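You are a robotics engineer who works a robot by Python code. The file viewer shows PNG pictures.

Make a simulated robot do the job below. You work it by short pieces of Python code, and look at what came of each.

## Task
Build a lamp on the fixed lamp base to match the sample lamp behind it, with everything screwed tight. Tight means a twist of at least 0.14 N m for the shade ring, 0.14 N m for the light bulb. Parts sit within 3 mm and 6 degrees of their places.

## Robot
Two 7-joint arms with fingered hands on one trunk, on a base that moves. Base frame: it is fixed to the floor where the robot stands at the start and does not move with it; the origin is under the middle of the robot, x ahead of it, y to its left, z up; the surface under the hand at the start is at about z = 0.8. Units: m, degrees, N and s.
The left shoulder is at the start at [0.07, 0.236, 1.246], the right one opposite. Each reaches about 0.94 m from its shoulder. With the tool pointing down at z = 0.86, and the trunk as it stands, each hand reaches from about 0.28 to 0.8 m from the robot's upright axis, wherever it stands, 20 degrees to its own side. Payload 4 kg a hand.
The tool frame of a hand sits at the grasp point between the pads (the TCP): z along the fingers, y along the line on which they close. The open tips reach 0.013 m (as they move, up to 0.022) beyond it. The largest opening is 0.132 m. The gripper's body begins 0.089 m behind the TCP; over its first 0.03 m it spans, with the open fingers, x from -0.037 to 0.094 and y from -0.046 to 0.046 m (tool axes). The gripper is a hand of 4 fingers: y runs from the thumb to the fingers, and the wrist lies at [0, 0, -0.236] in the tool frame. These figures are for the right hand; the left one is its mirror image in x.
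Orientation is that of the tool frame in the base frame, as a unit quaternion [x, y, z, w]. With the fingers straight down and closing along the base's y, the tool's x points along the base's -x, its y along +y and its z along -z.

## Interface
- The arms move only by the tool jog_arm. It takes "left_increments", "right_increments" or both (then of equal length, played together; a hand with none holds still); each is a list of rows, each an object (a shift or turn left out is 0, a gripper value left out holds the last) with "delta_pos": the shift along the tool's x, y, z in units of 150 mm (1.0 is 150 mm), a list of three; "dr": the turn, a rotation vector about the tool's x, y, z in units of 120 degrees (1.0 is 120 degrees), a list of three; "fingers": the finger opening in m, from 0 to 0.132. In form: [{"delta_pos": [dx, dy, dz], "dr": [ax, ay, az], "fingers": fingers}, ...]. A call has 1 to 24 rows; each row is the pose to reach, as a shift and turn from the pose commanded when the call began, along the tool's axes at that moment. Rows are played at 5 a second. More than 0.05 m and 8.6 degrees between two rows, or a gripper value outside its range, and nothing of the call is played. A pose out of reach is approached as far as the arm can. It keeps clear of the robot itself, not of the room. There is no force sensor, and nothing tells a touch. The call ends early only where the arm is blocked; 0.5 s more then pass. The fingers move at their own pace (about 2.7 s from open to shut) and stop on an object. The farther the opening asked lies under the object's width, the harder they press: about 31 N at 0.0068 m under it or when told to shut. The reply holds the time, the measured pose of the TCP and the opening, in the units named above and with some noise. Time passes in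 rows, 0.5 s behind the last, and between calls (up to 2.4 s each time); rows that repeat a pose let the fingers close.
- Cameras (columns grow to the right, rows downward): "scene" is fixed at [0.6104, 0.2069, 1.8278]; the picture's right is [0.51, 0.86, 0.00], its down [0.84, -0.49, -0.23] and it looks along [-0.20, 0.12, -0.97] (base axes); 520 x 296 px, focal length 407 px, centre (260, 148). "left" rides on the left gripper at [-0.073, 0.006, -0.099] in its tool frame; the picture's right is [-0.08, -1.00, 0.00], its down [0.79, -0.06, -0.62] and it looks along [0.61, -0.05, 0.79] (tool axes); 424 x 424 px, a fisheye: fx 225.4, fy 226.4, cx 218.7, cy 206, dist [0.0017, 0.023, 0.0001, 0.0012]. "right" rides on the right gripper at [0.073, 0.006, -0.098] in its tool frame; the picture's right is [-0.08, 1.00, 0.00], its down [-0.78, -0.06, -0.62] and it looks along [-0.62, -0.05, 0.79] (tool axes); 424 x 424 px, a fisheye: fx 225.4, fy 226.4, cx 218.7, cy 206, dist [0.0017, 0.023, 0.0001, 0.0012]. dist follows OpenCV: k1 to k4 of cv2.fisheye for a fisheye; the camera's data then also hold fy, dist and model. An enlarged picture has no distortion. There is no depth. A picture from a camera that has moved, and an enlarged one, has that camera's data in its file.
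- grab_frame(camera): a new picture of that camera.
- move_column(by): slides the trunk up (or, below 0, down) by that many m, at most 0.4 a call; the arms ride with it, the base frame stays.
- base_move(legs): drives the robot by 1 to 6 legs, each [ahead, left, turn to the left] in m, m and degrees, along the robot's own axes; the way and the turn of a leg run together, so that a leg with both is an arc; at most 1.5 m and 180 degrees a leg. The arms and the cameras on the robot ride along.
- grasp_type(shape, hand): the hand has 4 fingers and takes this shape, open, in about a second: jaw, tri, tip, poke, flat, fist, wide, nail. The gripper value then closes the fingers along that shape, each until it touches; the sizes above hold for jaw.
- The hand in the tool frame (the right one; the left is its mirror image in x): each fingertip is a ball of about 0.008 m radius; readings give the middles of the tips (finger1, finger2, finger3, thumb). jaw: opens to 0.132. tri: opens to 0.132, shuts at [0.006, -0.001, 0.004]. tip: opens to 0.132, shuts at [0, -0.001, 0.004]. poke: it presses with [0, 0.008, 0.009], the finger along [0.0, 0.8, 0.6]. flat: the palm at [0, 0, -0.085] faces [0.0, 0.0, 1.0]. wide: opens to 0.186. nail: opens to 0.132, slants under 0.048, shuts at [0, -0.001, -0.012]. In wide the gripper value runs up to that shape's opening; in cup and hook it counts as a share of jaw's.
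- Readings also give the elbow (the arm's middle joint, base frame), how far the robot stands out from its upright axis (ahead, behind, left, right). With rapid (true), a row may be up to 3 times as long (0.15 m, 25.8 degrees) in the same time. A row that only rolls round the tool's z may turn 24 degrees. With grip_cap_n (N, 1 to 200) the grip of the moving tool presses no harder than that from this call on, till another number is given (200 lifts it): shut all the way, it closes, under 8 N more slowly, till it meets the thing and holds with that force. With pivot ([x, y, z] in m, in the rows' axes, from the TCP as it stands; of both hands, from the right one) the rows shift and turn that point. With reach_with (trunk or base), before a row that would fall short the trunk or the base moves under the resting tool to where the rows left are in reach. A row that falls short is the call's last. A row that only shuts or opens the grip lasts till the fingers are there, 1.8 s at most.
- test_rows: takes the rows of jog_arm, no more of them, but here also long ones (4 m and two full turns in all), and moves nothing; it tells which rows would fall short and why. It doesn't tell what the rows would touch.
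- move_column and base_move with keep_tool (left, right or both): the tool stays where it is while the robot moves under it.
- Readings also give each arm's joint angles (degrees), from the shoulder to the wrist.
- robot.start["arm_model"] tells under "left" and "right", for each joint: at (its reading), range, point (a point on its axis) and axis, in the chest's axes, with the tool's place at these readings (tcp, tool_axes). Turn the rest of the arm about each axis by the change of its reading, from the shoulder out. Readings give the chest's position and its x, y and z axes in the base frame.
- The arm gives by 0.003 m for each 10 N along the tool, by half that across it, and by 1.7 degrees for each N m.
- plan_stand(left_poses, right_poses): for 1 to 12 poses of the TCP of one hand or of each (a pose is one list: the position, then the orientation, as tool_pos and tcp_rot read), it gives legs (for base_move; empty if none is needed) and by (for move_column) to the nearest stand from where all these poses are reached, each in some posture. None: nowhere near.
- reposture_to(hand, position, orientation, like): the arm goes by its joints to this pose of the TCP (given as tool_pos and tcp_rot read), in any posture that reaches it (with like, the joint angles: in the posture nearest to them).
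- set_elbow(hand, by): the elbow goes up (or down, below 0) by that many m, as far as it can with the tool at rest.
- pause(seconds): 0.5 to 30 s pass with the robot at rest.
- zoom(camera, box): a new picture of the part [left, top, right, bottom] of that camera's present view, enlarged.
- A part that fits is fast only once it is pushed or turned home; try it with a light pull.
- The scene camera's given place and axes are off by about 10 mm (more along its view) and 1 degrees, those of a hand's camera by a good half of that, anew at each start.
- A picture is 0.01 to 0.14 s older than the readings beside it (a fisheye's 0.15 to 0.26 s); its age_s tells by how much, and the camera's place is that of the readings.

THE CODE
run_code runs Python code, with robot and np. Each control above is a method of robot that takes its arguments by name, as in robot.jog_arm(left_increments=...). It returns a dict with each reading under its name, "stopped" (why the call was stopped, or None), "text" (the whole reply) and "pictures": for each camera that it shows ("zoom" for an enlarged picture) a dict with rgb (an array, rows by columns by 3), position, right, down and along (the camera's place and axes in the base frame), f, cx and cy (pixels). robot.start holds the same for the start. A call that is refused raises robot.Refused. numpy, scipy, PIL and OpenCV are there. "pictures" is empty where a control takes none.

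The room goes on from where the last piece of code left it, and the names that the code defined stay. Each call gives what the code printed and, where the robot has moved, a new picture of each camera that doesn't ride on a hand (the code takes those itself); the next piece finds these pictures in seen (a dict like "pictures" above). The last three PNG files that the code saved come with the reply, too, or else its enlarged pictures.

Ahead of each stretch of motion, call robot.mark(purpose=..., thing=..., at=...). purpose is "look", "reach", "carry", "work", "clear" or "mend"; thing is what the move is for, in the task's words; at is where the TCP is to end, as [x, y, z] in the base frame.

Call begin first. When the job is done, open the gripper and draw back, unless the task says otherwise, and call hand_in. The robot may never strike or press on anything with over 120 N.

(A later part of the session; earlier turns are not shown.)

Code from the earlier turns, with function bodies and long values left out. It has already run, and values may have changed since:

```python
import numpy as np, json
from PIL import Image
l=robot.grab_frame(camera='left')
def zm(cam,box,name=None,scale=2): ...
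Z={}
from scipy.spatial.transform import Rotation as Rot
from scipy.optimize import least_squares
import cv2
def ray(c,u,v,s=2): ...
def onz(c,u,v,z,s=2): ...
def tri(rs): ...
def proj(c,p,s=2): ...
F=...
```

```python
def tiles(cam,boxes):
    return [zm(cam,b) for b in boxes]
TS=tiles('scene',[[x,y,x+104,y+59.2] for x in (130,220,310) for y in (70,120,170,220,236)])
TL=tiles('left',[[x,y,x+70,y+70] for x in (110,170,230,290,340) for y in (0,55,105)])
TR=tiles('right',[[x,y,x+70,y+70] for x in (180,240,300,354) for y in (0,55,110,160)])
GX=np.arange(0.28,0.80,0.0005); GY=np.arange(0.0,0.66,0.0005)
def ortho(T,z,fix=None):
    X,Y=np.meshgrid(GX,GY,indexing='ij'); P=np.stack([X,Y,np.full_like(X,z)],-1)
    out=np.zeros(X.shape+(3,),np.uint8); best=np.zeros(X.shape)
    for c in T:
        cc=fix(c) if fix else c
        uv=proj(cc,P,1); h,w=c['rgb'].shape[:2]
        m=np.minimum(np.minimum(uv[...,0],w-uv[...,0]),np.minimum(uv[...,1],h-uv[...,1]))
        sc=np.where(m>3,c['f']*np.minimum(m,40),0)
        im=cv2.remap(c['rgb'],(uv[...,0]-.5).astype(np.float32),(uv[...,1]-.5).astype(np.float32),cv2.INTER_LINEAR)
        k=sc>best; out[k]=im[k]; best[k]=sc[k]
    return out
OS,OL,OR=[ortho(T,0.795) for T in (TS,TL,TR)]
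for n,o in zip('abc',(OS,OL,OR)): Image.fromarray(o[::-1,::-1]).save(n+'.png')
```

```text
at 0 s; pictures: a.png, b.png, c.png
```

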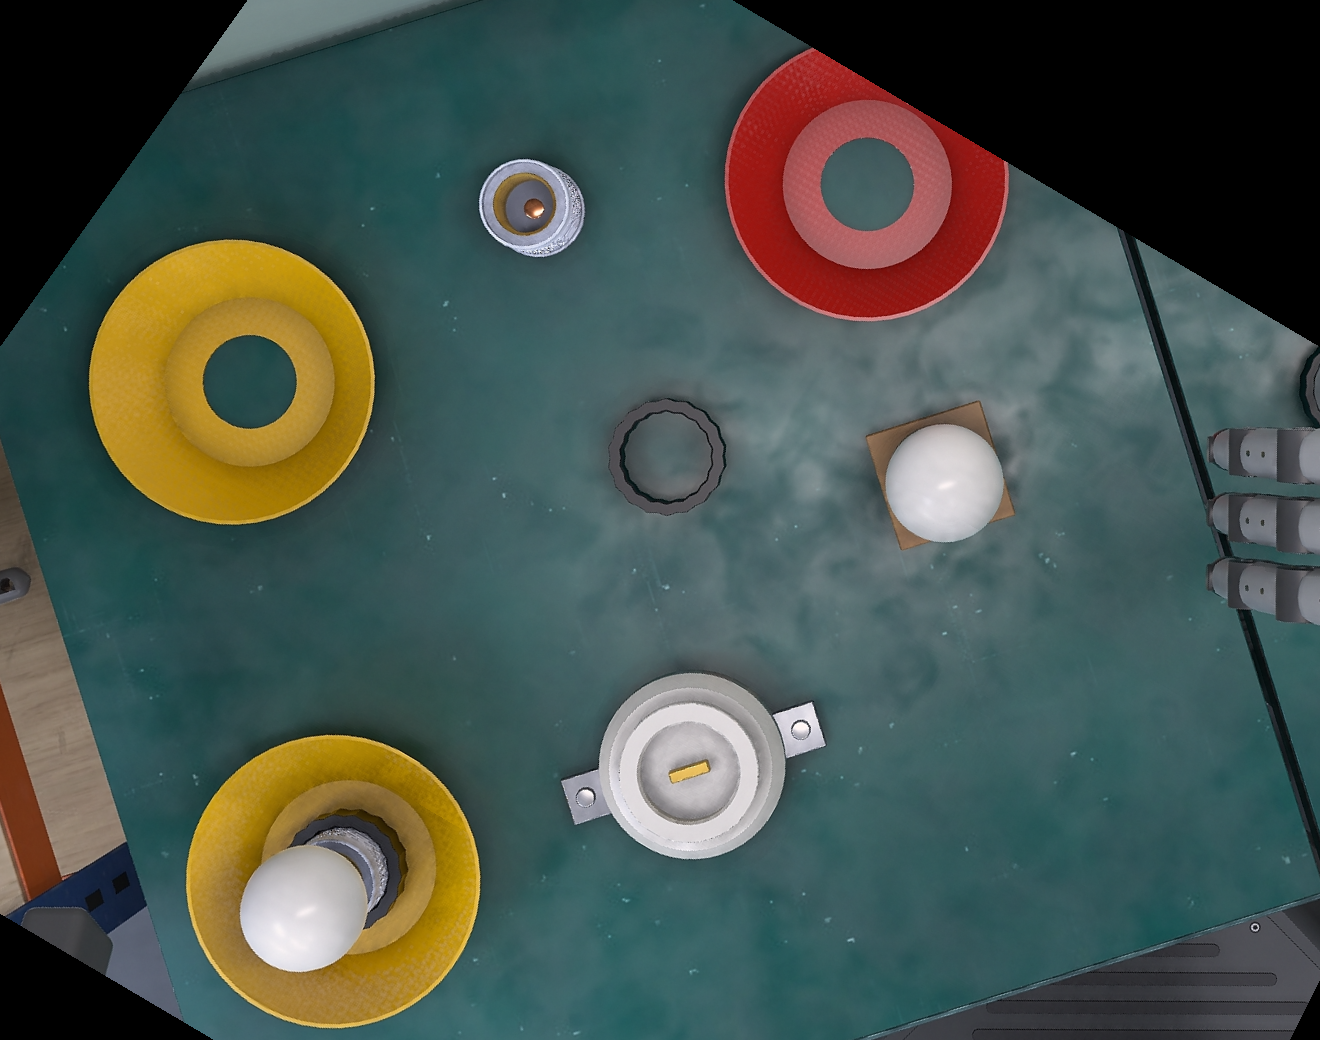

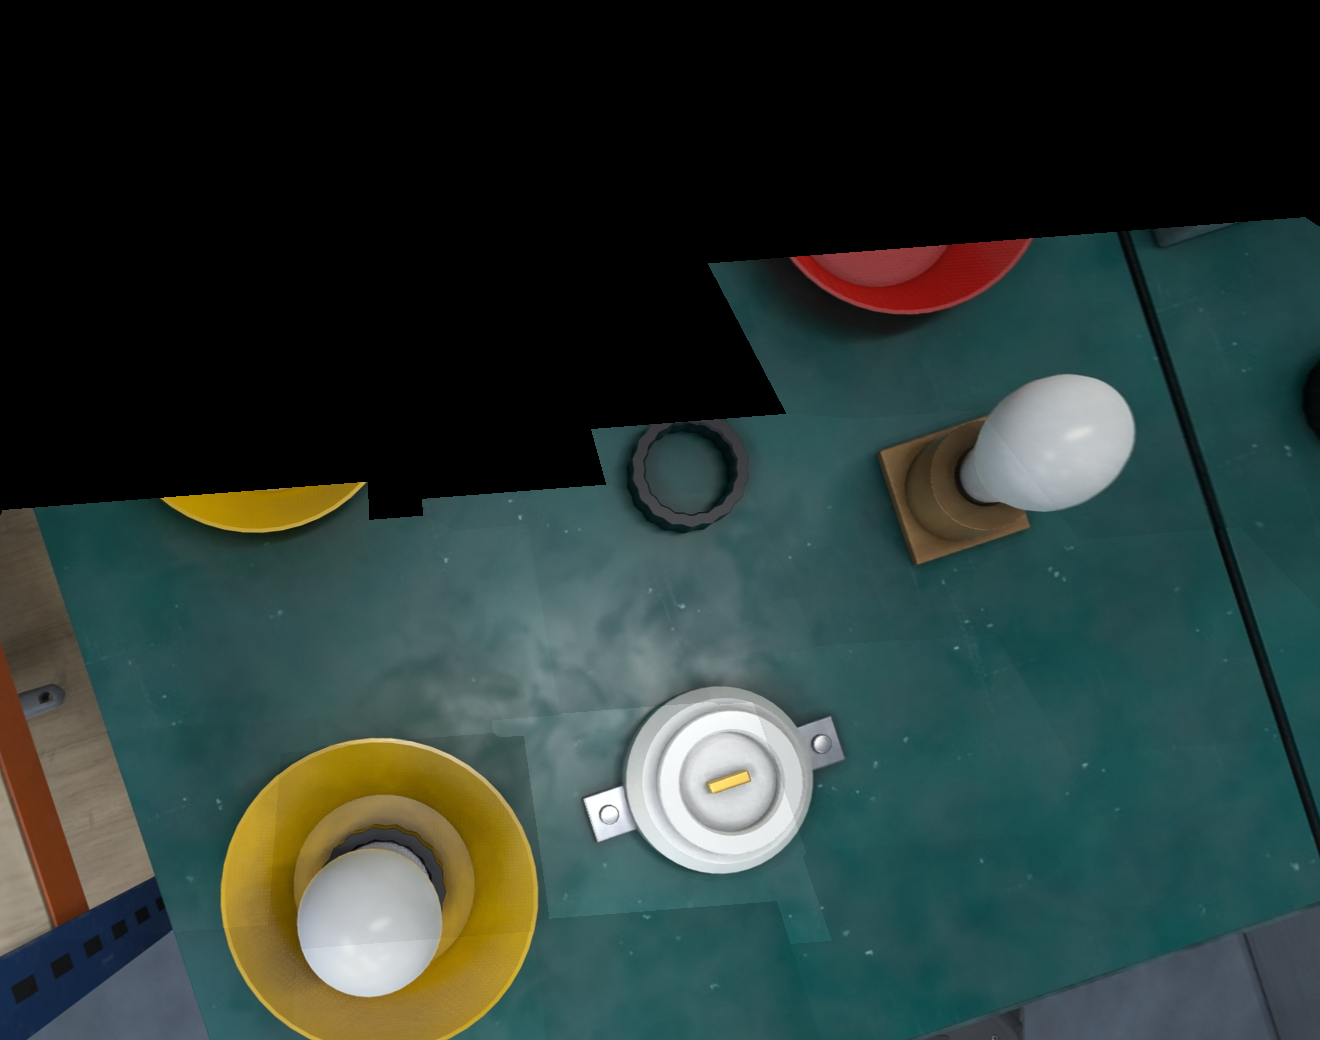

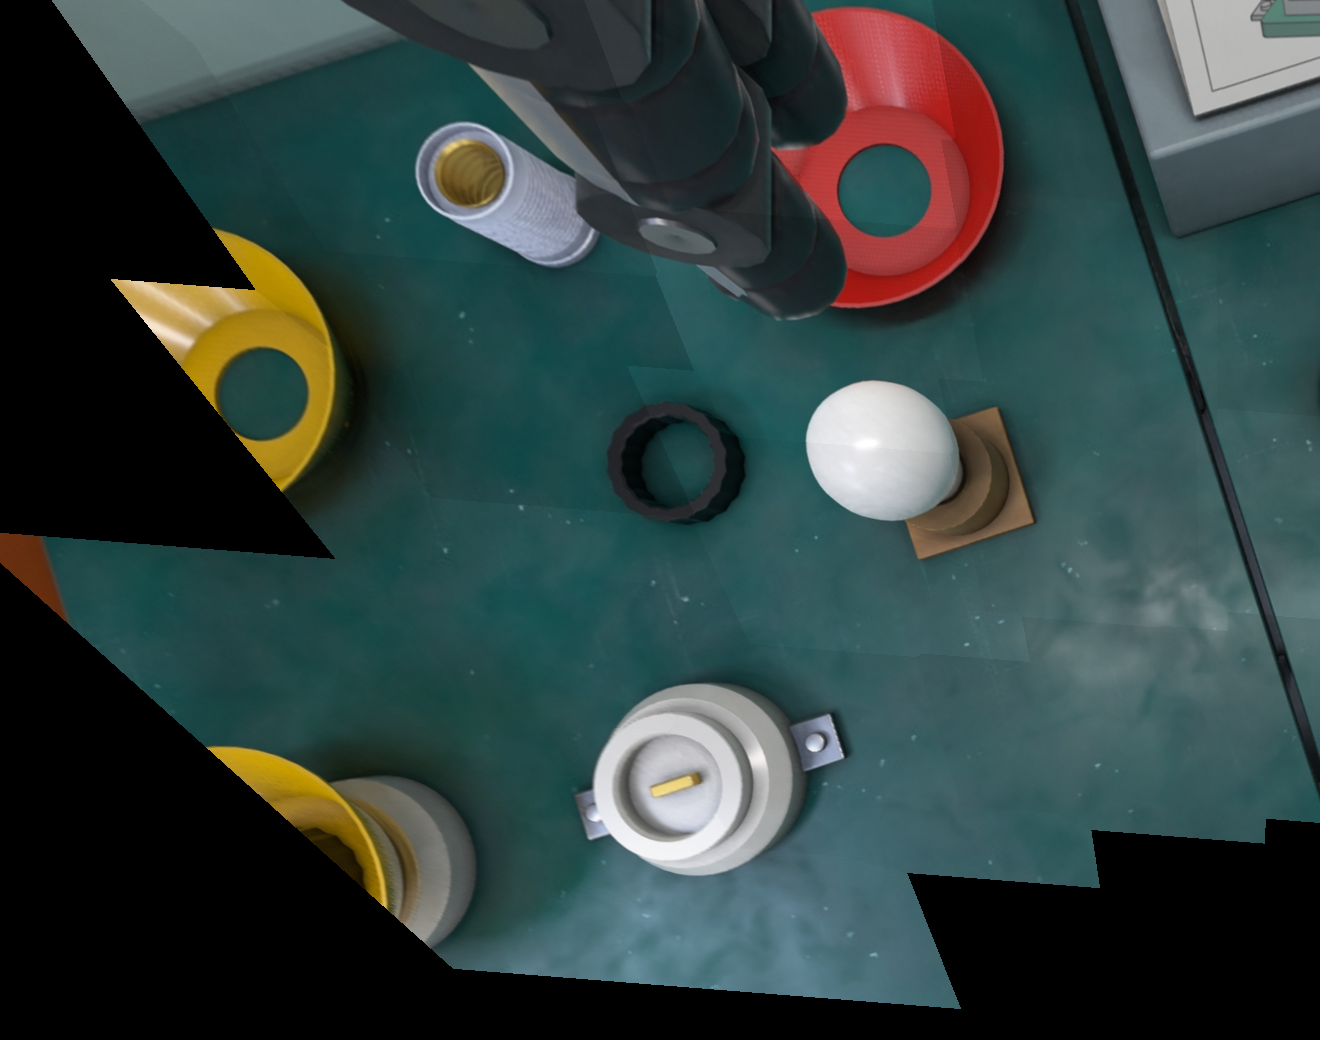

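```python
from scipy import ndimage as ndi
ERR={'scene':np.zeros(6),'left':np.zeros(6),'right':np.zeros(6)}
TZ=[0.795]
VIEWS=[]  # dict(cam, tiles, pose, own)
def Rof(c):
    M=np.stack([c['right'],c['down'],c['along']],1); u,s,vt=np.linalg.svd(M); return u@vt
def fixc(c,e):
    R=Rof(c); R2=R@Rot.from_rotvec(e[3:]).as_matrix()
    d=dict(c); d['position']=np.array(c['position'])+R@e[:3]; d['right'],d['down'],d['along']=R2.T
    return d
def addview(cam,T):
    v=dict(cam=cam,T=T,own=np.zeros(6),obs={}); VIEWS.append(v); return v
def vfix(v): return lambda c: fixc(c,ERR[v['cam']]+v['own'])
def hp(o):
    g=o[...,0].astype(np.float32)
    return cv2.GaussianBlur(g,(0,0),1.2)-cv2.GaussianBlur(g,(0,0),5)
def tablemask(o):
    o=cv2.GaussianBlur(o,(0,0),4).astype(int)
    m=(o[...,1]>o[...,0]+8)&(o[...,1]>50)&(o[...,1]<165)&(o[...,0]<130)
    return ndi.binary_erosion(m,iterations=12)
def specks(o,th=4.0):
    h=hp(o); m=tablemask(o)
    mx=(h==ndi.maximum_filter(h,9))&(h>th)&m
    P=[]
    for i,j in zip(*np.nonzero(mx)):
        w=np.clip(h[i-3:i+4,j-3:j+4]-h[i,j]*0.4,0,None)
        if w.shape!=(7,7): continue
        a,b=ndi.center_of_mass(w)
        P.append([GX[0]+(i-3+a)*0.0005,GY[0]+(j-3+b)*0.0005,h[i,j]])
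    return np.array(P)
vS=addview('scene',TS); vL=addview('left',TL); vR=addview('right',TR)
def detect(v,th=4.0):
    o=ortho(v['T'],TZ[0],vfix(v)); P=specks(o,th); c=vfix(v)(v['T'][0])
    q=np.c_[P[:,:2],np.full(len(P),TZ[0])]-c['position']; d=q@Rof(c); 
    v['dirs']=d/np.linalg.norm(d,axis=1)[:,None]; v['amp']=P[:,2]; return o,P
def gpts(v):
    c=vfix(v)(v['T'][0]); d=v['dirs']@Rof(c).T
    return (c['position']+d*((TZ[0]-c['position'][2])/d[:,2])[:,None])[:,:2]
for v in VIEWS: print(v['cam'],len(detect(v)[1]))
from scipy.spatial import cKDTree
def match(a,b,rad=0.02,tol=0.003):
    A=gpts(a);B=gpts(b)
    D=(A[:,None]-B[None]).reshape(-1,2); D=D[np.linalg.norm(D,axis=1)<rad]
    if len(D)==0: return []
    t=cKDTree(D); n=np.array([len(x) for x in t.query_ball_point(D,tol)]); sh=D[np.array(t.query_ball_point(D[n.argmax()],tol))].mean(0)
    d,j=cKDTree(B+sh).query(A); d2,i2=cKDTree(A).query(B+sh)
    return [(i,j[i]) for i in range(len(A)) if d[i]<tol and i2[j[i]]==i]
PAIRS={}
def bundle(verbose=True,extra=None):
    names=['scene','left','right']
    def unpack(x):
        for k,n in enumerate(names): ERR[n]=x[6*k:6*k+6].copy()
        TZ[0]=x[18]
        for k,v in enumerate(VIEWS): v['own']=x[19+6*k:25+6*k].copy()
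    def res(x):
        unpack(x); r=[]
        r+=list(ERR['scene']/np.array([.007,.007,.015,.012,.012,.012]))
        for n in names[1:]: r+=list(ERR[n]/np.array([.0035,.0035,.006,.007,.007,.007]))
        r.append((TZ[0]-0.8)/0.02)
        for v in VIEWS: r+=list(v['own']/(np.array([.0003]*3+[.001]*3) if v['cam']!='scene' else 1e-5))
        G=[gpts(v) for v in VIEWS]
        for (a,b),m in PAIRS.items():
            if len(m)==0: continue
            m=np.array(m); d=((G[a][m[:,0]]-G[b][m[:,1]])/0.0004).ravel()
            r+=list(np.sign(d)*np.sqrt(4*np.log1p(d*d/4)))
        if extra: r+=list(extra())
        return np.array(r)
    x0=np.r_[ERR['scene'],ERR['left'],ERR['right'],TZ[0],np.concatenate([v['own'] for v in VIEWS])]
    s=least_squares(res,x0,x_scale=0.005,diff_step=None); unpack(s.x)
    sd=np.sqrt(np.diag(np.linalg.inv(s.jac.T@s.jac)))
    if verbose:
        for k,n in enumerate(names): print(n,ERR[n][:3]*1000,np.degrees(ERR[n][3:]),'sd',np.round(sd[6*k:6*k+3]*1000,1),np.round(np.degrees(sd[6*k+3:6*k+6]),2))
        print('table',TZ[0],sd[18])
        G=[gpts(v) for v in VIEWS]
        for (a,b),m in PAIRS.items():
            if len(m): m=np.array(m); print((a,b),len(m),'med mm %.2f'%(1000*np.median(np.linalg.norm(G[a][m[:,0]]-G[b][m[:,1]],axis=1))),end='; ')
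        print()
for tol in (0.003,0.002,0.0012):
    for a,b in ((0,1),(0,2),(1,2)): PAIRS[a,b]=match(VIEWS[a],VIEWS[b],0.02 if tol==0.003 else 0.004,tol)
    bundle()
```

```text
scene 211
left 170
right 188
scene [-3.1058  1.7393  4.9883] [ 0.0885 -0.7125 -0.4609] sd [3.7 3.8 7. ] [0.17 0.19 0.25]
left [ 1.6416  0.0989 -5.3746] [-0.1786  0.1994  0.58  ] sd [3.2 2.9 3.2] [0.14 0.18 0.21]
right [ 2.3158 -1.7084  0.3539] [-0.0921  0.0619 -0.2515] sd [3.2 2.9 3.2] [0.08 0.17 0.21]
table 0.8005025014684708 0.005652958945050595
(0, 1) 47 med mm 0.10; (0, 2) 69 med mm 0.12; (1, 2) 24 med mm 0.12; 
scene [-2.8846 -0.4371  1.8508] [-0.045  -0.7054 -0.4741] sd [2.9 3.1 6.9] [0.11 0.11 0.25]
left [ 0.8303 -0.2622 -5.8161] [-0.2168  0.192   0.5618] sd [3.2 2.8 3.2] [0.07 0.17 0.2 ]
right [ 1.193  -1.6531  0.9456] [-0.1019  0.0813 -0.2403] sd [3.2 2.9 3.2] [0.07 0.16 0.2 ]
table 0.7983770040950708 0.005598658988355199
(0, 1) 79 med mm 0.08; (0, 2) 72 med mm 0.10; (1, 2) 62 med mm 0.11; 
scene [-2.8391 -0.4495  1.4618] [-0.0461 -0.7057 -0.4755] sd [2.9 3.1 6.9] [0.11 0.11 0.25]
left [ 0.7062 -0.2657 -5.8219] [-0.217   0.1924  0.5606] sd [3.2 2.8 3.2] [0.07 0.17 0.2 ]
right [ 1.0604 -1.6539  0.9906] [-0.1041  0.0823 -0.2404] sd [3.2 2.9 3.2] [0.07 0.16 0.2 ]
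table 0.7981015464898872 0.0055993591951219585
(0, 1) 79 med mm 0.08; (0, 2) 71 med mm 0.10; (1, 2) 62 med mm 0.11;
at 0 s; pictures: none, as the robot has not moved
```

```python
def sample(v,P):
    P=np.asarray(P); out=np.full(P.shape[:-1]+(3,),np.nan,np.float32); best=np.zeros(P.shape[:-2])
    for c in v['T']:
        cc=vfix(v)(c); uv=proj(cc,P,1); h,w=c['rgb'].shape[:2]
        m=np.minimum(np.minimum(uv[...,0],w-uv[...,0]),np.minimum(uv[...,1],h-uv[...,1])).min(-1)
        sc=np.where((m>2)&(((P-cc['position'])@cc['along']).min(-1)>0),c['f']*np.minimum(m,10),0)
        im=cv2.remap(c['rgb'].astype(np.float32),(uv[...,0]-.5).astype(np.float32),(uv[...,1]-.5).astype(np.float32),cv2.INTER_LINEAR)
        k=sc>best; out[k]=im[k]; best[k]=sc[k]
    return out
def edgerays(v,c,w,ang=(0,360),n=90,th=3):
    a=np.radians(np.linspace(ang[0],ang[1],n,endpoint=False)); s=np.arange(-w-0.0005,w+0.0005,0.0001)
    U=np.stack([np.cos(a),np.sin(a),0*a],1)
    P=np.array(c[:3])+U[:,None]*(c[3]+s)[None,:,None]
    I=sample(v,P); G=np.linalg.norm(ndi.gaussian_filter1d(I,2.5,axis=1,order=1),axis=2)*5
    cam=vfix(v)(v['T'][0]); out=[]
    for i in range(n):
        if np.isnan(G[i]).any(): continue
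        j=G[i,5:-5].argmax()+5
        if G[i,j]>th and G[i,j]>=G[i,j-1] and G[i,j]>=G[i,j+1]:
            d=P[i,j]-cam['position']; out.append(d/np.linalg.norm(d))
    return cam['position'],np.array(out).reshape(-1,3)
def fitcirc(c,vs,ws=(0.002,0.001,0.0006),fixz=False,name=''):
    c=np.array(c,float)
    for w in ws:
        E=[edgerays(v,c,w,ang) for v,ang in vs]
        z0=c[2]
        def res(x):
            r=[[(x[2]-z0)*(1e3 if fixz else 1e-3)]]
            for o,d in E:
                p=o+d*((x[2]-o[2])/d[:,2])[:,None]; r.append(np.linalg.norm(p[:,:2]-x[:2],axis=1)-x[3])
            return np.concatenate(r)
        s=least_squares(res,c,loss='cauchy',f_scale=0.0002,x_scale=0.001); c=s.x
    print(name,c,'dia %.4f'%(2*c[3]),'h %.4f'%(c[2]-TZ[0]),'n',[len(d) for o,d in E],'med %.2f'%(1000*np.median(abs(s.fun))))
    return c
def oldpix(v,col,row):  # pixel of the first ortho pictures -> ray with corrected camera
    P=np.array([GX[-1]-row*0.0005,GY[-1]-col*0.0005,0.795]); c=v['T'][0]
    d=(P-c['position'])@Rof(c); cc=vfix(v)(c); d=Rof(cc)@d
    return cc['position'],d/np.linalg.norm(d)
def guess(obs,rpx):
    p,e=tri([oldpix(*o) for o in obs]); o=obs[0][0]['T'][0]['position']
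    r=rpx*0.0005*(o[2]-p[2])/(o[2]-0.795); print('   guess',p,r,e); return np.r_[p,r]
A=(0,360); C={}
C['collar_o']=fitcirc(guess([(vS,689,773),(vL,730,783),(vR,668,786)],70),[(vS,A),(vL,A),(vR,A)],ws=(0.001,0.0006),name='collar outer')
C['collar_i']=fitcirc(guess([(vS,689,773),(vL,730,783),(vR,668,786)],51),[(vS,A),(vL,A),(vR,A)],ws=(0.001,0.0006),name='collar inner')
C['socktop']=fitcirc(guess([(vS,525,204),(vR,464,172)],46),[(vS,A),(vR,A)],ws=(0.001,0.0006),name='socket top')
C['ring_o']=fitcirc(guess([(vS,667,457),(vL,690,470),(vR,668,460)],58),[(vS,A),(vL,A),(vR,A)],name='ring outer')
C['ring_i']=fitcirc(guess([(vS,667,457),(vL,690,470),(vR,668,460)],48),[(vS,A),(vL,A),(vR,A)],ws=(0.001,0.0006),name='ring inner')
C['sh_hole']=fitcirc(guess([(vS,250,382),(vR,262,393)],47),[(vS,A),(vR,A)],name='shade hole')
C['sh_floor']=fitcirc(np.r_[C['sh_hole'][:3],0.042],[(vS,A)],fixz=True,name='shade floor')
C['sam_rim']=fitcirc(guess([(vS,333,881),(vL,379,896)],146),[(vS,A),(vL,A)],name='sample rim')
C['sam_floor']=fitcirc(guess([(vS,349,867),(vL,384,885)],87),[(vS,A),(vL,A)],name='sample floor')
print('sample bulb',guess([(vS,304,908),(vL,370,922)],63))
print('bulb',guess([(vS,945,483),(vL,1055,442),(vR,883,450)],58.5))
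print('shade rim guess',guess([(vS,232,382),(vL,258,380),(vR,183,375)],142))
```

```text
guess [0.4118 0.2986 0.8271] 0.033913520854036275 [0.4, 0.4, 0.4]
collar outer [0.4119 0.2987 0.8276 0.0336] dia 0.0672 h 0.0295 n [90, 90, 88] med 0.18
   guess [0.4118 0.2986 0.8271] 0.02470842233651215 [0.4, 0.4, 0.4]
collar inner [0.4121 0.2985 0.8281 0.025 ] dia 0.0500 h 0.0300 n [85, 88, 85] med 0.05
   guess [0.6845 0.3778 0.8422] 0.021949173566805737 [0.4, 0.4]
socket top [0.685  0.3784 0.8418 0.0214] dia 0.0428 h 0.0437 n [88, 89] med 0.09
   guess [0.5639 0.3123 0.8106] 0.0285609783211004 [0.1, 0.6, 0.7]
ring outer [0.5638 0.3125 0.8118 0.0282] dia 0.0564 h 0.0137 n [86, 66, 87] med 0.27
   guess [0.5639 0.3123 0.8106] 0.023636671714014124 [0.1, 0.6, 0.7]
ring inner [0.564  0.3126 0.8116 0.0229] dia 0.0458 h 0.0135 n [82, 77, 53] med 0.20
   guess [0.5986 0.5201 0.7999] 0.02338802732651634 [0.2, 0.2]
shade hole [0.5986 0.5206 0.7998 0.0231] dia 0.0463 h 0.0017 n [90, 81] med 0.10
shade floor [0.5987 0.5206 0.7998 0.042 ] dia 0.0839 h 0.0017 n [87] med 0.09
   guess [0.3654 0.4617 0.8566] 0.06864445706389197 [0.0, 0.0]
sample rim [0.3655 0.4616 0.8575 0.0687] dia 0.1374 h 0.0594 n [90, 90] med 0.10
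   guess [0.3651 0.4615 0.8284] 0.042091814610165056 [0.1, 0.1]
sample floor [0.3655 0.4616 0.8299 0.042 ] dia 0.0840 h 0.0318 n [73, 68] med 0.01
   guess [0.3653 0.4615 0.9056] 0.02812754836576895 [0.2, 0.2]
sample bulb [0.3653 0.4615 0.9056 0.0281]
   guess [0.556  0.1774 0.874 ] 0.027012418008847083 [0.2, 0.1, 0.1]
bulb [0.556  0.1774 0.874  0.027 ]
   guess [0.599  0.5189 0.8295] 0.06862661810481671 [0.9, 1.1, 0.8]
shade rim guess [0.599  0.5189 0.8295 0.0686]
at 0 s; pictures: none, as the robot has not moved
```

```python
def view_at(v,target,half,n=700):
    # virtual pinhole view from v's camera, upright, centred on target
    c=vfix(v)(v['T'][0]); o=c['position']; a=np.array(target)-o; D=np.linalg.norm(a); a/=D
    r=np.cross(a,[0,0,1.]); r/=np.linalg.norm(r); d=np.cross(a,r)
    s=np.linspace(-half,half,n); P=np.array(target)+r*s[None,:,None]+d*s[:,None,None]
    out=np.zeros((n,n,3),np.uint8); best=np.zeros((n,n))
    for t in v['T']:
        cc=vfix(v)(t); uv=proj(cc,P,1); h,w=t['rgb'].shape[:2]
        m=np.minimum(np.minimum(uv[...,0],w-uv[...,0]),np.minimum(uv[...,1],h-uv[...,1]))
        sc=np.where((m>1)&((P-o)@cc['along']>0),t['f']*np.minimum(m,20),0)
        im=cv2.remap(t['rgb'],(uv[...,0]-.5).astype(np.float32),(uv[...,1]-.5).astype(np.float32),cv2.INTER_CUBIC)
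        k=sc>best; out[k]=im[k]; best[k]=sc[k]
    cam=dict(position=o,right=r,down=d,along=a,f=D/(2*half/(n-1)),cx=n/2,cy=n/2,rgb=out)
    return cam
def draw(cam,circs,name=None,col=(255,0,0)):
    im=cam['rgb'].copy(); a=np.linspace(0,2*np.pi,60,endpoint=False)
    for c in circs:
        P=np.array(c[:3])+c[3]*np.stack([np.cos(a),np.sin(a),0*a],1)
        for u,v in proj(cam,P,1): cv2.circle(im,(int(u),int(v)),1,col,-1)
    if name: Image.fromarray(im).save(name)
    return im
vR['T']+= [zm('right',[372,146,408,182]),zm('right',[356,4,400,48])]
vL['T']+= [zm('left',[268,58,308,98]),zm('left',[175,72,219,116])]
vS['T']+= [Z['s_sock2'],Z['s_base'],Z['s_sample']]
B=C['collar_i'][:2]; S=C['socktop'][:2]; T0=TZ[0]
a=view_at(vR,[*S,T0+0.022],0.04); b=view_at(vR,[*B,T0+0.025],0.04)
Image.fromarray(np.hstack([draw(a,[C['socktop'],[*S,T0,0.023]]),draw(b,[C['collar_i'],[*B,T0+0.02,0.024]])])).save('a.png')
SM=C['sam_rim'][:2]
a=view_at(vS,[*SM,T0+0.06],0.045); b=view_at(vL,[*SM,T0+0.06],0.045)
cs=[[*SM,T0+0.064,0.0214],[*SM,T0+0.046,0.0282]]
Image.fromarray(np.hstack([draw(a,cs),draw(b,cs)])).save('b.png')
BU=np.array([0.556,0.1774])
a=view_at(vL,[*BU,T0+0.05],0.06); b=view_at(vR,[*BU,T0+0.05],0.06)
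cs=[[*BU,T0+0.025,0.015],[*BU,T0+0.076,0.0275]]
Image.fromarray(np.hstack([draw(a,cs),draw(b,cs)])).save('c.png')
```

```text
at 0 s; pictures: a.png, b.png, c.png
```

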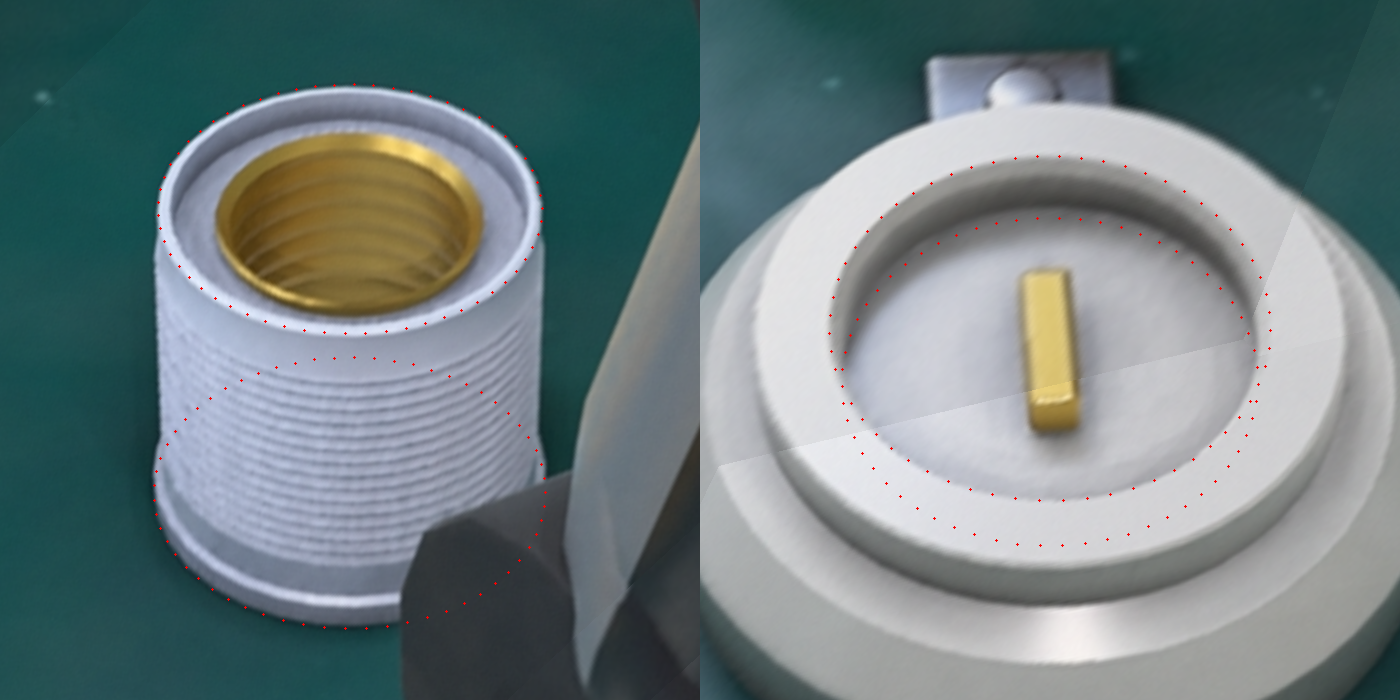

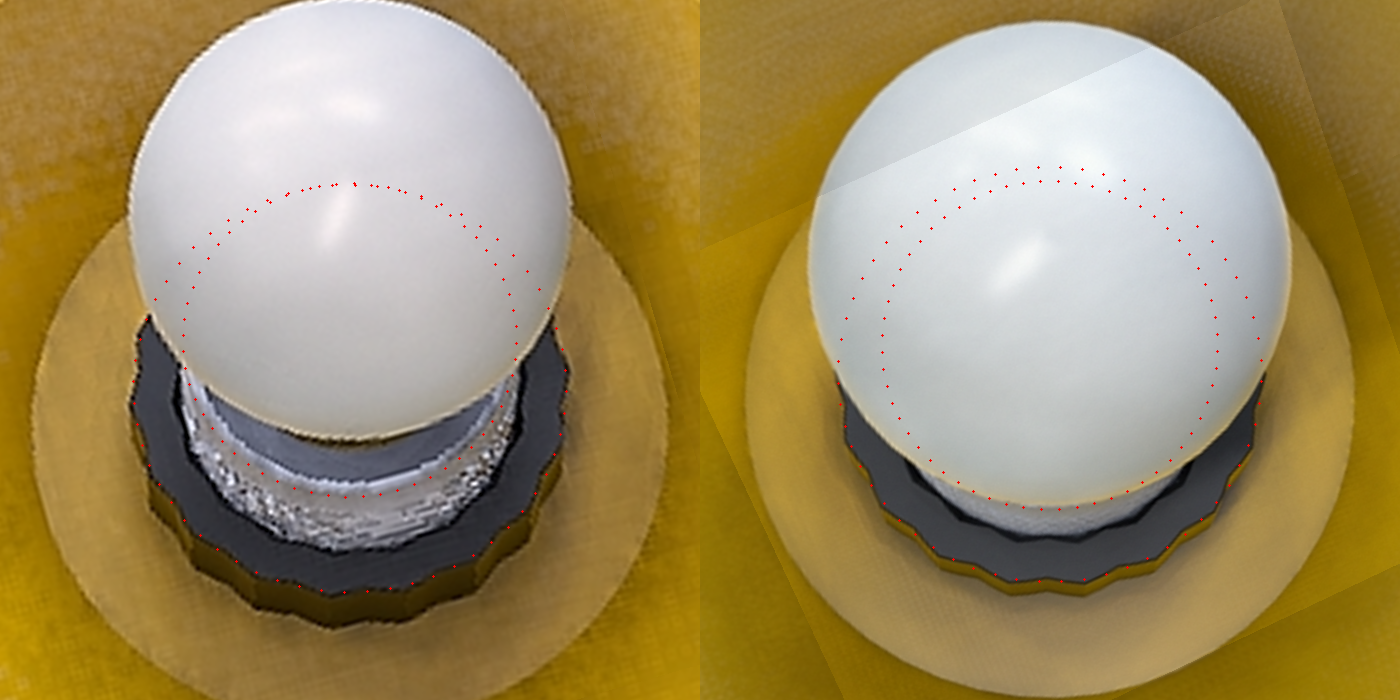

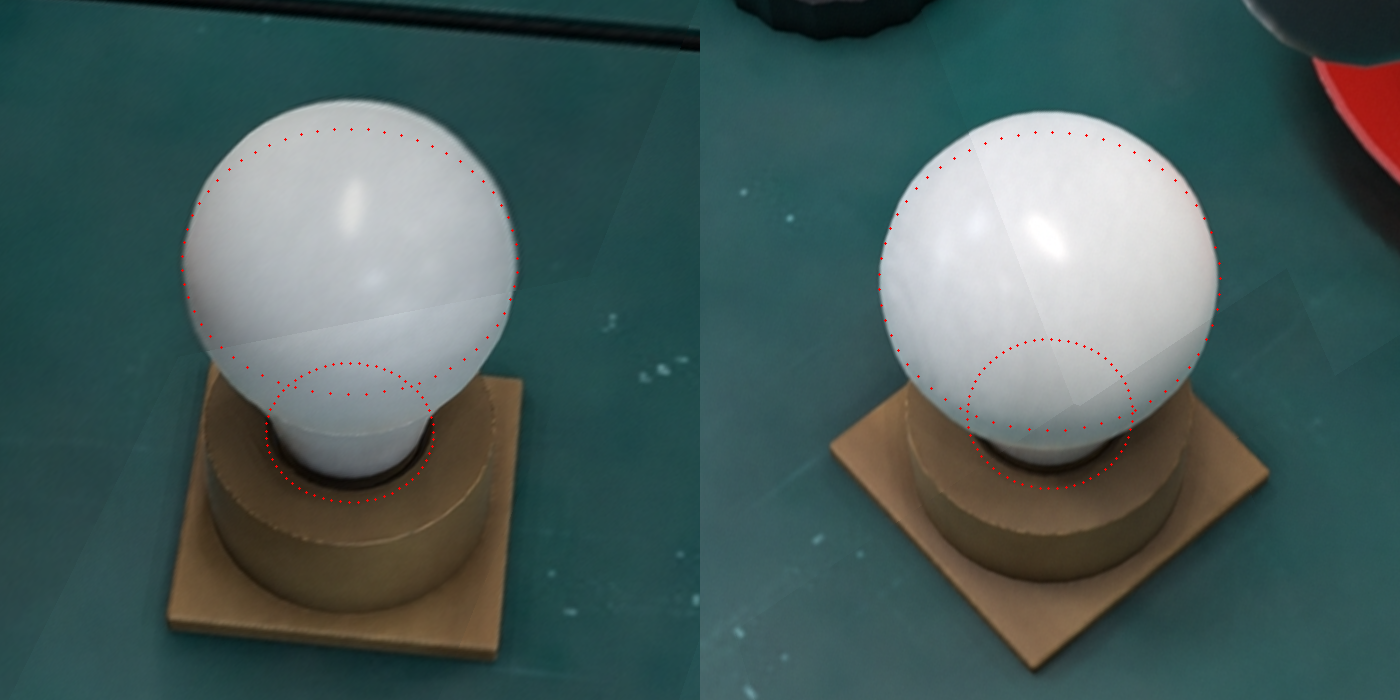

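```python
def hz(cam,u,v,axis,r):
    # height at which the ray through (u,v) meets the cylinder of radius r round axis; both roots
    o,d=ray(cam,u,v,1); q=o[:2]-axis; A_=d[:2]@d[:2]; B_=q@d[:2]; C_=q@q-r*r; D=np.sqrt(B_*B_-A_*C_)
    return [round(float(o[2]+d[2]*t-TZ[0]),4) for t in ((-B_-D)/A_,(-B_+D)/A_)]
a=view_at(vS,[*SM,T0+0.06],0.045); print('sample socket top',hz(a,350,486,SM,0.0214))
b=view_at(vR,[*B,T0+0.025],0.04); print('seat floor',[hz(b,350,206,B,r) for r in (0.025,0.0235)])
C['floor']=fitcirc([*B,T0+0.022,0.0245],[(vR,(60,170)),(vL,(-130,-10))],ws=(0.001,0.0006),name='seat floor')
C['brass']=fitcirc([*S,T0+0.042,0.0148],[(vS,A),(vR,A)],ws=(0.001,0.0006),name='brass top')
C['foot']=fitcirc([*S,T0+0.0,0.0228],[(vR,(170,250))],ws=(0.001,),fixz=True,name='foot')
C['sh_rim']=fitcirc([*C['sh_hole'][:2],T0+0.0295,0.0687],[(vS,A),(vR,(-140,-20)),(vL,(140,220))],name='shade rim')
k=tri([ray(vfix(v)(Z[n]),u,w) for v,n,u,w in ((vS,'s_base',518,279),(vL,'l_base',414,475),(vR,'r_base',305,485))]); print('key top',k[0],k[0][2]-T0,k[1])
# arm model
AM=robot.start['arm_model']
def fk(hand,q,st):
    m=AM[hand]; R=np.eye(3); t=np.zeros(3); pts=[]
    for i in range(7):
        ax=np.array(m['axis'][i]); ax=ax/np.linalg.norm(ax); p=np.array(m['point'][i])
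        pts.append(R@p+t)
        Ri=Rot.from_rotvec(ax*np.radians(q[i]-m['at'][i])).as_matrix()
        t=R@(p-Ri@p)+t; R=R@Ri
    Cc=np.array(st['chest axes']).T; c0=np.array(st['chest position'])
    return c0+Cc@(R@np.array(m['tcp'])+t), Cc@R@np.array(m['tool_axes']).T,[c0+Cc@p for p in pts]
st=robot.start
print(fk('left',st['left_joint angles'],st)[:2])
for k in ('left_tool_pos','left_tcp_rot','right_tool_pos','right_tcp_rot'): print(k,st[k])
```

```text
sample socket top [0.0683, -0.0555]
seat floor [[0.0799, 0.021], [0.0781, 0.0228]]
seat floor [0.4123 0.2978 0.8217 0.0233] dia 0.0466 h 0.0236 n [90, 87] med 0.10
brass top [0.6852 0.3785 0.8397 0.015 ] dia 0.0301 h 0.0416 n [90, 83] med 0.10
foot [0.6851 0.3788 0.7981 0.0228] dia 0.0457 h 0.0000 n [90] med 0.03
shade rim [0.5987 0.5207 0.8273 0.0687] dia 0.1374 h 0.0292 n [90, 89, 89] med 0.00
key top [0.4118 0.2985 0.8249] 0.02678360484064124 [0.1, 0.7, 0.8]
(array([0.3593, 0.4248, 1.1362]), array([[-1.    , -0.0011,  0.0021],
       [-0.0011,  1.    ,  0.0003],
       [-0.0021,  0.0003, -1.    ]]))
left_tool_pos [0.3629, 0.4275, 1.1338]
left_tcp_rot [0.0, 1.0, -0.001, 0.0]
right_tool_pos [0.5611, 0.0067, 1.0982]
right_tcp_rot [0.0, 1.0, -0.002, -0.001]
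at 0 s; pictures: none, as the robot has not moved
```

```python
Z['s_rack']=zm('scene',[290,0,520,200],'a.png')
Z['l_rack']=zm('left',[20,70,160,230],'b.png')
def fray(c,u,v,cam):
    K=np.array([[c['f'],0,c['cx']],[0,c['fy'],c['cy']],[0,0,1.]])
    p=cv2.fisheye.undistortPoints(np.array([[[u,v]]],float),K,np.array(c['dist'],float))[0,0]
    cc=fixc(c,ERR[cam]); d=Rof(cc)@np.r_[p,1]; return cc['position'],d/np.linalg.norm(d)
print({k:v for k,v in l['pictures']['left'].items() if k!='rgb'})
Image.fromarray(robot.start['pictures']['scene']['rgb']).resize((1560,888),Image.LANCZOS).save('c.png')
```

```text
{'position': array([0.4362, 0.4332, 1.2328]), 'right': array([ 0.0774, -0.997 , -0.0001]), 'down': array([-0.7848, -0.0611,  0.6167]), 'along': array([-0.6148, -0.0476, -0.7872]), 'f': 225.4, 'cx': 218.7, 'cy': 206.0, 'fy': 226.4, 'dist': array([0.0017, 0.023 , 0.0001, 0.0012]), 'model': 'fisheye', 'age_s': 0.229}
at 0 s; pictures: a.png, b.png, c.png
```

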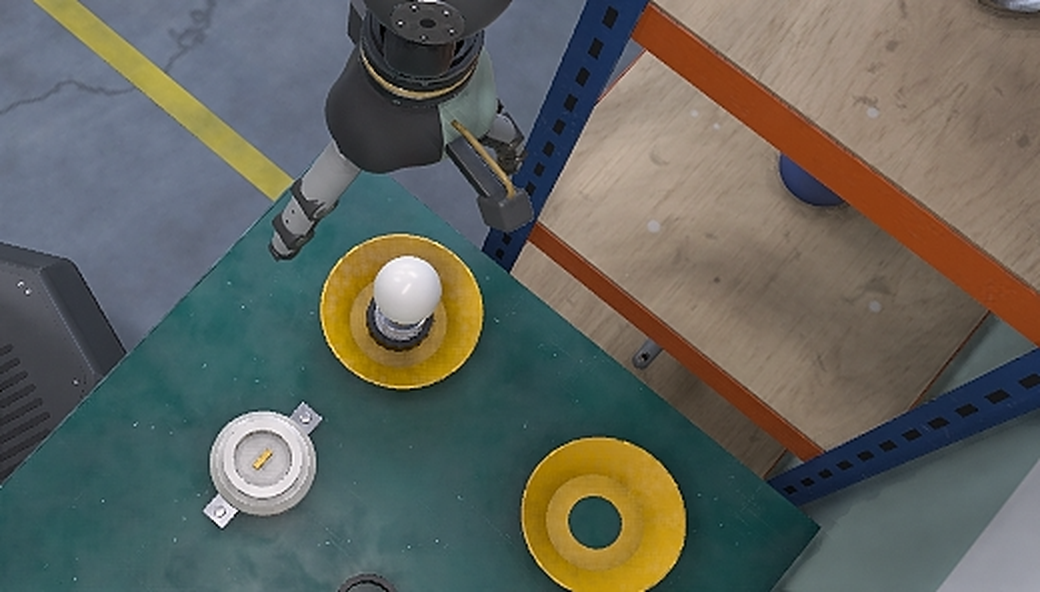

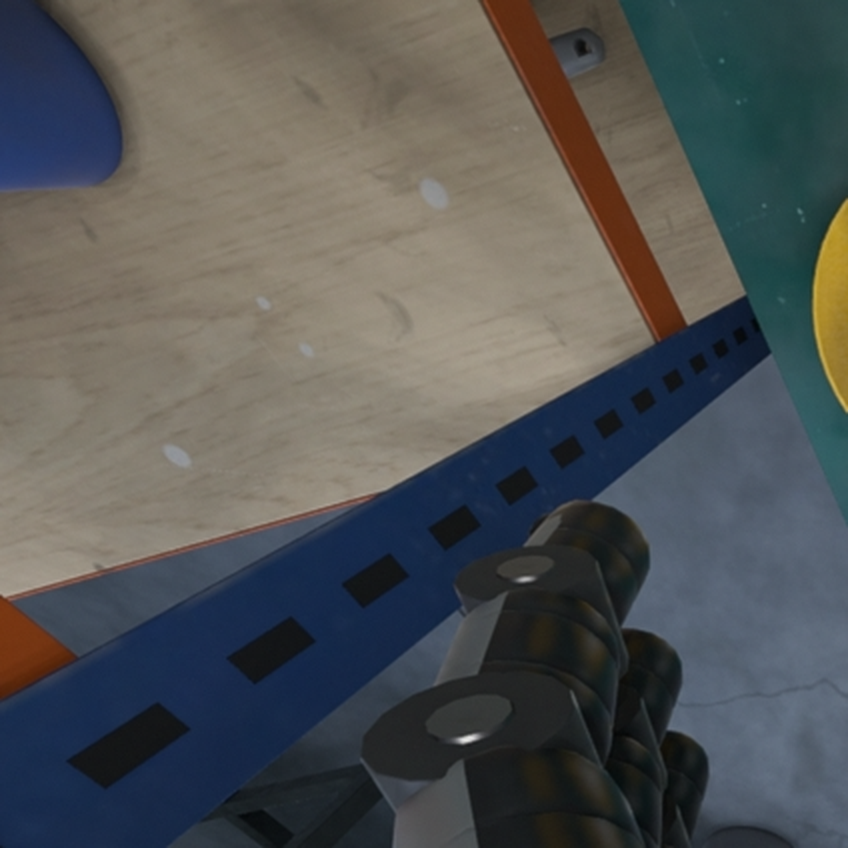

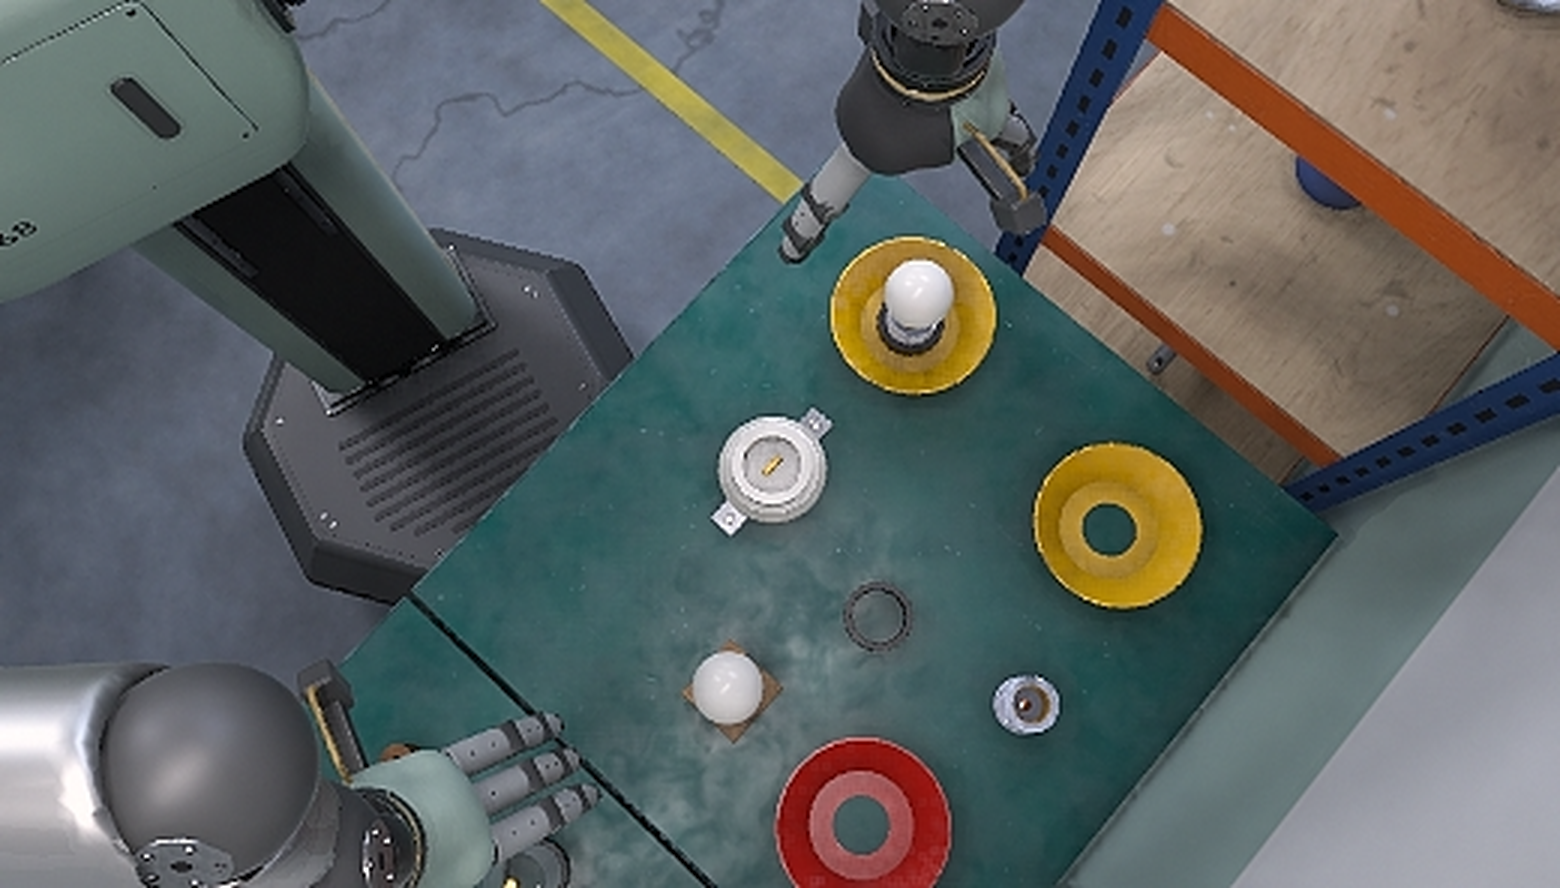

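```python
cs=vfix(vS)(Z['s_rack']); cl=vfix(vL)(Z['l_rack'])
def vline(r1,r2):
    (o1,d1),(o2,d2)=r1,r2
    t=np.linalg.solve(np.c_[d1[:2],-d2[:2]],(o2-o1)[:2]); return o1+d1*t[0],o2+d2*t[1]
print('post slots',vline(ray(cs,609,20),ray(cl,129,745)))
print('beam low',tri([ray(cs,530,241),ray(cl,655,342)]))
print('beam high',tri([ray(cs,632,38),ray(cl,76,657)]))
for u,v in ((819,526),(775,590),(362,172),(600,355)): print('table edge',onz(cs,u,v,T0))
print('beam high far end',onz(cs,1039,345,tri([ray(cs,632,38),ray(cl,76,657)])[0][2]))
R0=np.diag([-1.,1,-1])
def Ryaw(psi): return Rot.from_euler('z',psi,degrees=True).as_matrix()@R0
ST={'s':robot.start}
CMD={'left':[np.array(st['left_tool_pos']),Rot.from_quat(st['left_tcp_rot']).as_matrix()],'right':[np.array(st['right_tool_pos']),Rot.from_quat(st['right_tcp_rot']).as_matrix()]}
def torows(hand,poses):
    p0,Rc=CMD[hand]; rows=[]
    for ps in poses:
        p,R=ps[0],ps[1]
        r={'delta_pos':[float(x) for x in Rc.T@(np.array(p)-p0)/0.15],'dr':[float(x) for x in np.degrees(Rot.from_matrix(Rc.T@R).as_rotvec())/120]}
        if len(ps)>2 and ps[2] is not None: r['fingers']=float(ps[2])
        rows.append(r)
    return rows
for psi in (17,90,150):
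    t=robot.test_rows(left_increments=torows('left',[([*S,0.93],Ryaw(psi)),([*S,0.828],Ryaw(psi)),([*S,0.90],Ryaw(psi)),([*B,0.90],Ryaw(psi)),([*B,0.85],Ryaw(psi)),([0.5,0.4,0.95],Ryaw(psi)),([*C['sh_hole'][:2],0.82],Ryaw(psi))]))
    print(psi,{k:v for k,v in t.items() if k!='pictures'})
```

```text
post slots (array([0.3233, 0.6209, 1.1071]), array([0.3233, 0.6209, 1.1113]))
beam low (array([0.3872, 0.5481, 0.9713]), [8.7, 8.7])
beam high (array([0.3399, 0.6292, 1.1023]), [0.5, 0.5])
table edge [0.6972 0.6854 0.7981]
table edge [0.7233 0.6209 0.7981]
table edge [0.2172 0.5158 0.7981]
table edge [0.475  0.608  0.7981]
beam high far end [0.6463 0.7291 1.1023]
17 {'stopped': None, 'text': 'left hand would fall short: row 1, 2, 3, 4, 7 (row 1: joint 1, 2 at its end (1 is at the shoulder); short by 0.05 m and 2.0 degrees; another posture of the arm reaches the last pose; with reach_with the robot looks for a place from which the rows are in reach)\nleft fingertips at the last pose, as now bent (base frame): [[0.597, 0.597, 0.817], [0.575, 0.591, 0.817], [0.553, 0.584, 0.817], [0.619, 0.447, 0.817]]', 'left hand would fall short': 'row 1, 2, 3, 4, 7 (row 1: joint 1, 2 at its end (1 is at the shoulder); short by 0.05 m and 2.0 degrees; another posture of the arm reaches the last pose; with reach_with the robot looks for a place from which the rows are in reach)', 'left fingertips at the last pose, as now bent (base frame)': [[0.597, 0.597, 0.817], [0.575, 0.591, 0.817], [0.553, 0.584, 0.817], [0.619, 0.447, 0.817]]}
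90 {'stopped': None, 'text': 'left hand would fall short: row 1, 2, 3, 4, 7 (row 1: joint 1, 2 at its end (1 is at the shoulder); short by 0.049 m and 11.0 degrees; another posture of the arm reaches the last pose; with reach_with the robot looks for a place from which the rows are in reach)\nleft fingertips at the last pose, as now bent (base frame): [[0.523, 0.543, 0.817], [0.523, 0.52, 0.817], [0.523, 0.497, 0.817], [0.673, 0.52, 0.818]]', 'left hand would fall short': 'row 1, 2, 3, 4, 7 (row 1: joint 1, 2 at its end (1 is at the shoulder); short by 0.049 m and 11.0 degrees; another posture of the arm reaches the last pose; with reach_with the robot looks for a place from which the rows are in reach)', 'left fingertips at the last pose, as now bent (base frame)': [[0.523, 0.543, 0.817], [0.523, 0.52, 0.817], [0.523, 0.497, 0.817], [0.673, 0.52, 0.818]]}
150 {'stopped': None, 'text': 'left hand would fall short: row 1, 2, 3, 4, 7 (row 1: joint 1, 2 at its end (1 is at the shoulder); short by 0.05 m and 19.0 degrees; another posture of the arm reaches the last pose; with reach_with the robot looks for a place from which the rows are in reach)\nleft fingertips at the last pose, as now bent (base frame): [[0.54, 0.467, 0.816], [0.56, 0.456, 0.816], [0.58, 0.444, 0.816], [0.635, 0.586, 0.818]]', 'left hand would fall short': 'row 1, 2, 3, 4, 7 (row 1: joint 1, 2 at its end (1 is at the shoulder); short by 0.05 m and 19.0 degrees; another posture of the arm reaches the last pose; with reach_with the robot looks for a place from which the rows are in reach)', 'left fingertips at the last pose, as now bent (base frame)': [[0.54, 0.467, 0.816], [0.56, 0.456, 0.816], [0.58, 0.444, 0.816], [0.635, 0.586, 0.818]]}
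at 0 s; pictures: scene
```

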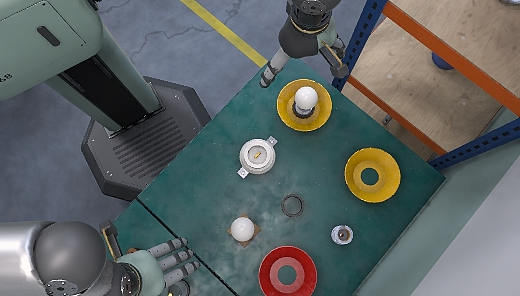

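```python
RG=np.array(AM['left']['range'])
def ik(hand,p,R,q0,fixq=None,st=None):
    st=st or ST['s']
    def res(q):
        pp,RR,_=fk(hand,q,st)
        r=np.r_[(pp-p)*1000,np.degrees(Rot.from_matrix(RR@R.T).as_rotvec())*5,(q-q0)*0.002]
        return r
    s=least_squares(res,np.clip(q0,RG[:,0]+.1,RG[:,1]-.1),bounds=(RG[:,0],RG[:,1]),max_nfev=60)
    return s.x,np.linalg.norm(s.fun[:6])
rng=np.random.default_rng(0)
SH=C['sh_hole'][:2]; RI=C['ring_o'][:2]
for nm,p in (('socket',[*S,0.83]),('base',[*B,0.84]),('shade',[*SH,0.82])):
    sols=[]
    for i in range(40):
        q,e=ik('left',np.array(p),Ryaw(90),rng.uniform(RG[:,0],RG[:,1]))
        if e<0.5 and all(abs(q-s).max()>10 for s in sols): sols.append(q)
    print(nm)
    for q in sorted(sols,key=lambda q:q[0]): print('  ',np.round(q),fk('left',q,st)[2][3])
```

```text
socket
   [  46.    9.   11.   54.   -6. -101.  172.] [0.3364 0.2979 1.0302]
   [  46.   10.    7.   54.    7. -101.  161.] [0.3368 0.2962 1.0302]
   [  47.   10.   15.   52.  -26. -100. -172.] [0.3406 0.303  1.0371]
   [ 51.   9.  -1.  46.  44. -99. 130.] [0.3551 0.2882 1.0526]
   [ 62.   5.   8.  26.  69. -85. 103.] [0.3905 0.2677 1.1129]
   [  69.   21.  -16.   14.  -74.  -67. -122.] [0.3868 0.3503 1.1575]
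   [  74.   20.  -28.    7.  -74.  -56. -120.] [0.396  0.3397 1.1808]
   [ 75.   5.  35.   7.  74. -56.  94.] [0.4087 0.2849 1.1804]
   [  82.   14. -122.   11.  -74.   31.  -86.] [0.4082 0.2915 1.1836]
   [ 84.   9. 123.  18.  73.  28.  56.] [0.4051 0.316  1.1946]
   [  85.   19. -122.   24.  -70.   28.  -79.] [0.4045 0.3227 1.2028]
   [  95.   21. -147.   44.  -48.   40.  -54.] [0.4011 0.344  1.2485]
   [ 96.   5. 147.  45.  45.  41.  25.] [0.415  0.2839 1.2529]
base
   [-57. 139.  22. 123. -40.  -0. -23.] [0.3125 0.4536 1.3682]
   [-54. 147.  14. 123. -30.   1. -20.] [0.3264 0.4177 1.3959]
   [ 72.  62. -85. 119. -84. -13. -34.] [0.2519 0.5267 1.1884]
   [  86.   61. -104.  120.  -76.  -10.  -32.] [0.2617 0.5253 1.2254]
   [  96.   60. -116.  121.  -70.   -8.  -31.] [0.2695 0.5207 1.2518]
   [ 106.   56. -130.  121.  -63.   -6.  -29.] [0.28   0.5105 1.2845]
   [ 113.   52. -140.  122.  -56.   -4.  -28.] [0.2896 0.4975 1.312 ]
   [117. -21. 147. 123.  39.   0.   2.] [0.3751 0.1248 1.3738]
shade
   [  37.   17.   26.   64.  -12. -104.  161.] [0.2881 0.3505 0.9998]
   [  37.   20.   13.   62.   30. -105.  129.] [0.2906 0.3583 1.0059]
   [  38.   17.   30.   62.  -27. -104.  172.] [0.2927 0.3512 1.0044]
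   [  39.   20.    9.   59.   41. -105.  119.] [0.2965 0.361  1.013 ]
   [  41.   18.   35.   58.  -46. -105. -172.] [0.3022 0.3576 1.0168]
   [  42.   21.    5.   54.   56. -105.  107.] [0.3077 0.3631 1.0257]
   [ 53.  19.   5.  36.  83. -97.  78.] [0.3497 0.3516 1.0738]
   [  71.   45.  -69.   36.  -83.  -14. -102.] [0.3274 0.4577 1.1711]
   [ 77.  10.  86.  36.  83. -12.  45.] [0.3978 0.3279 1.1727]
   [ 78.  46. -90.  41. -78.   1. -95.] [0.3285 0.4624 1.1919]
   [ 92.  12. 126.  52.  61.  23.  21.] [0.4047 0.332  1.2398]
   [  94.   44. -131.   52.  -59.   25.  -76.] [0.3354 0.4608 1.244 ]
   [  99.   42. -145.   57.  -49.   31.  -67.] [0.3404 0.4541 1.2643]
   [101.  17. 147.  60.  37.  36.   0.] [0.3957 0.3533 1.2837]
at 0 s; pictures: none, as the robot has not moved
```

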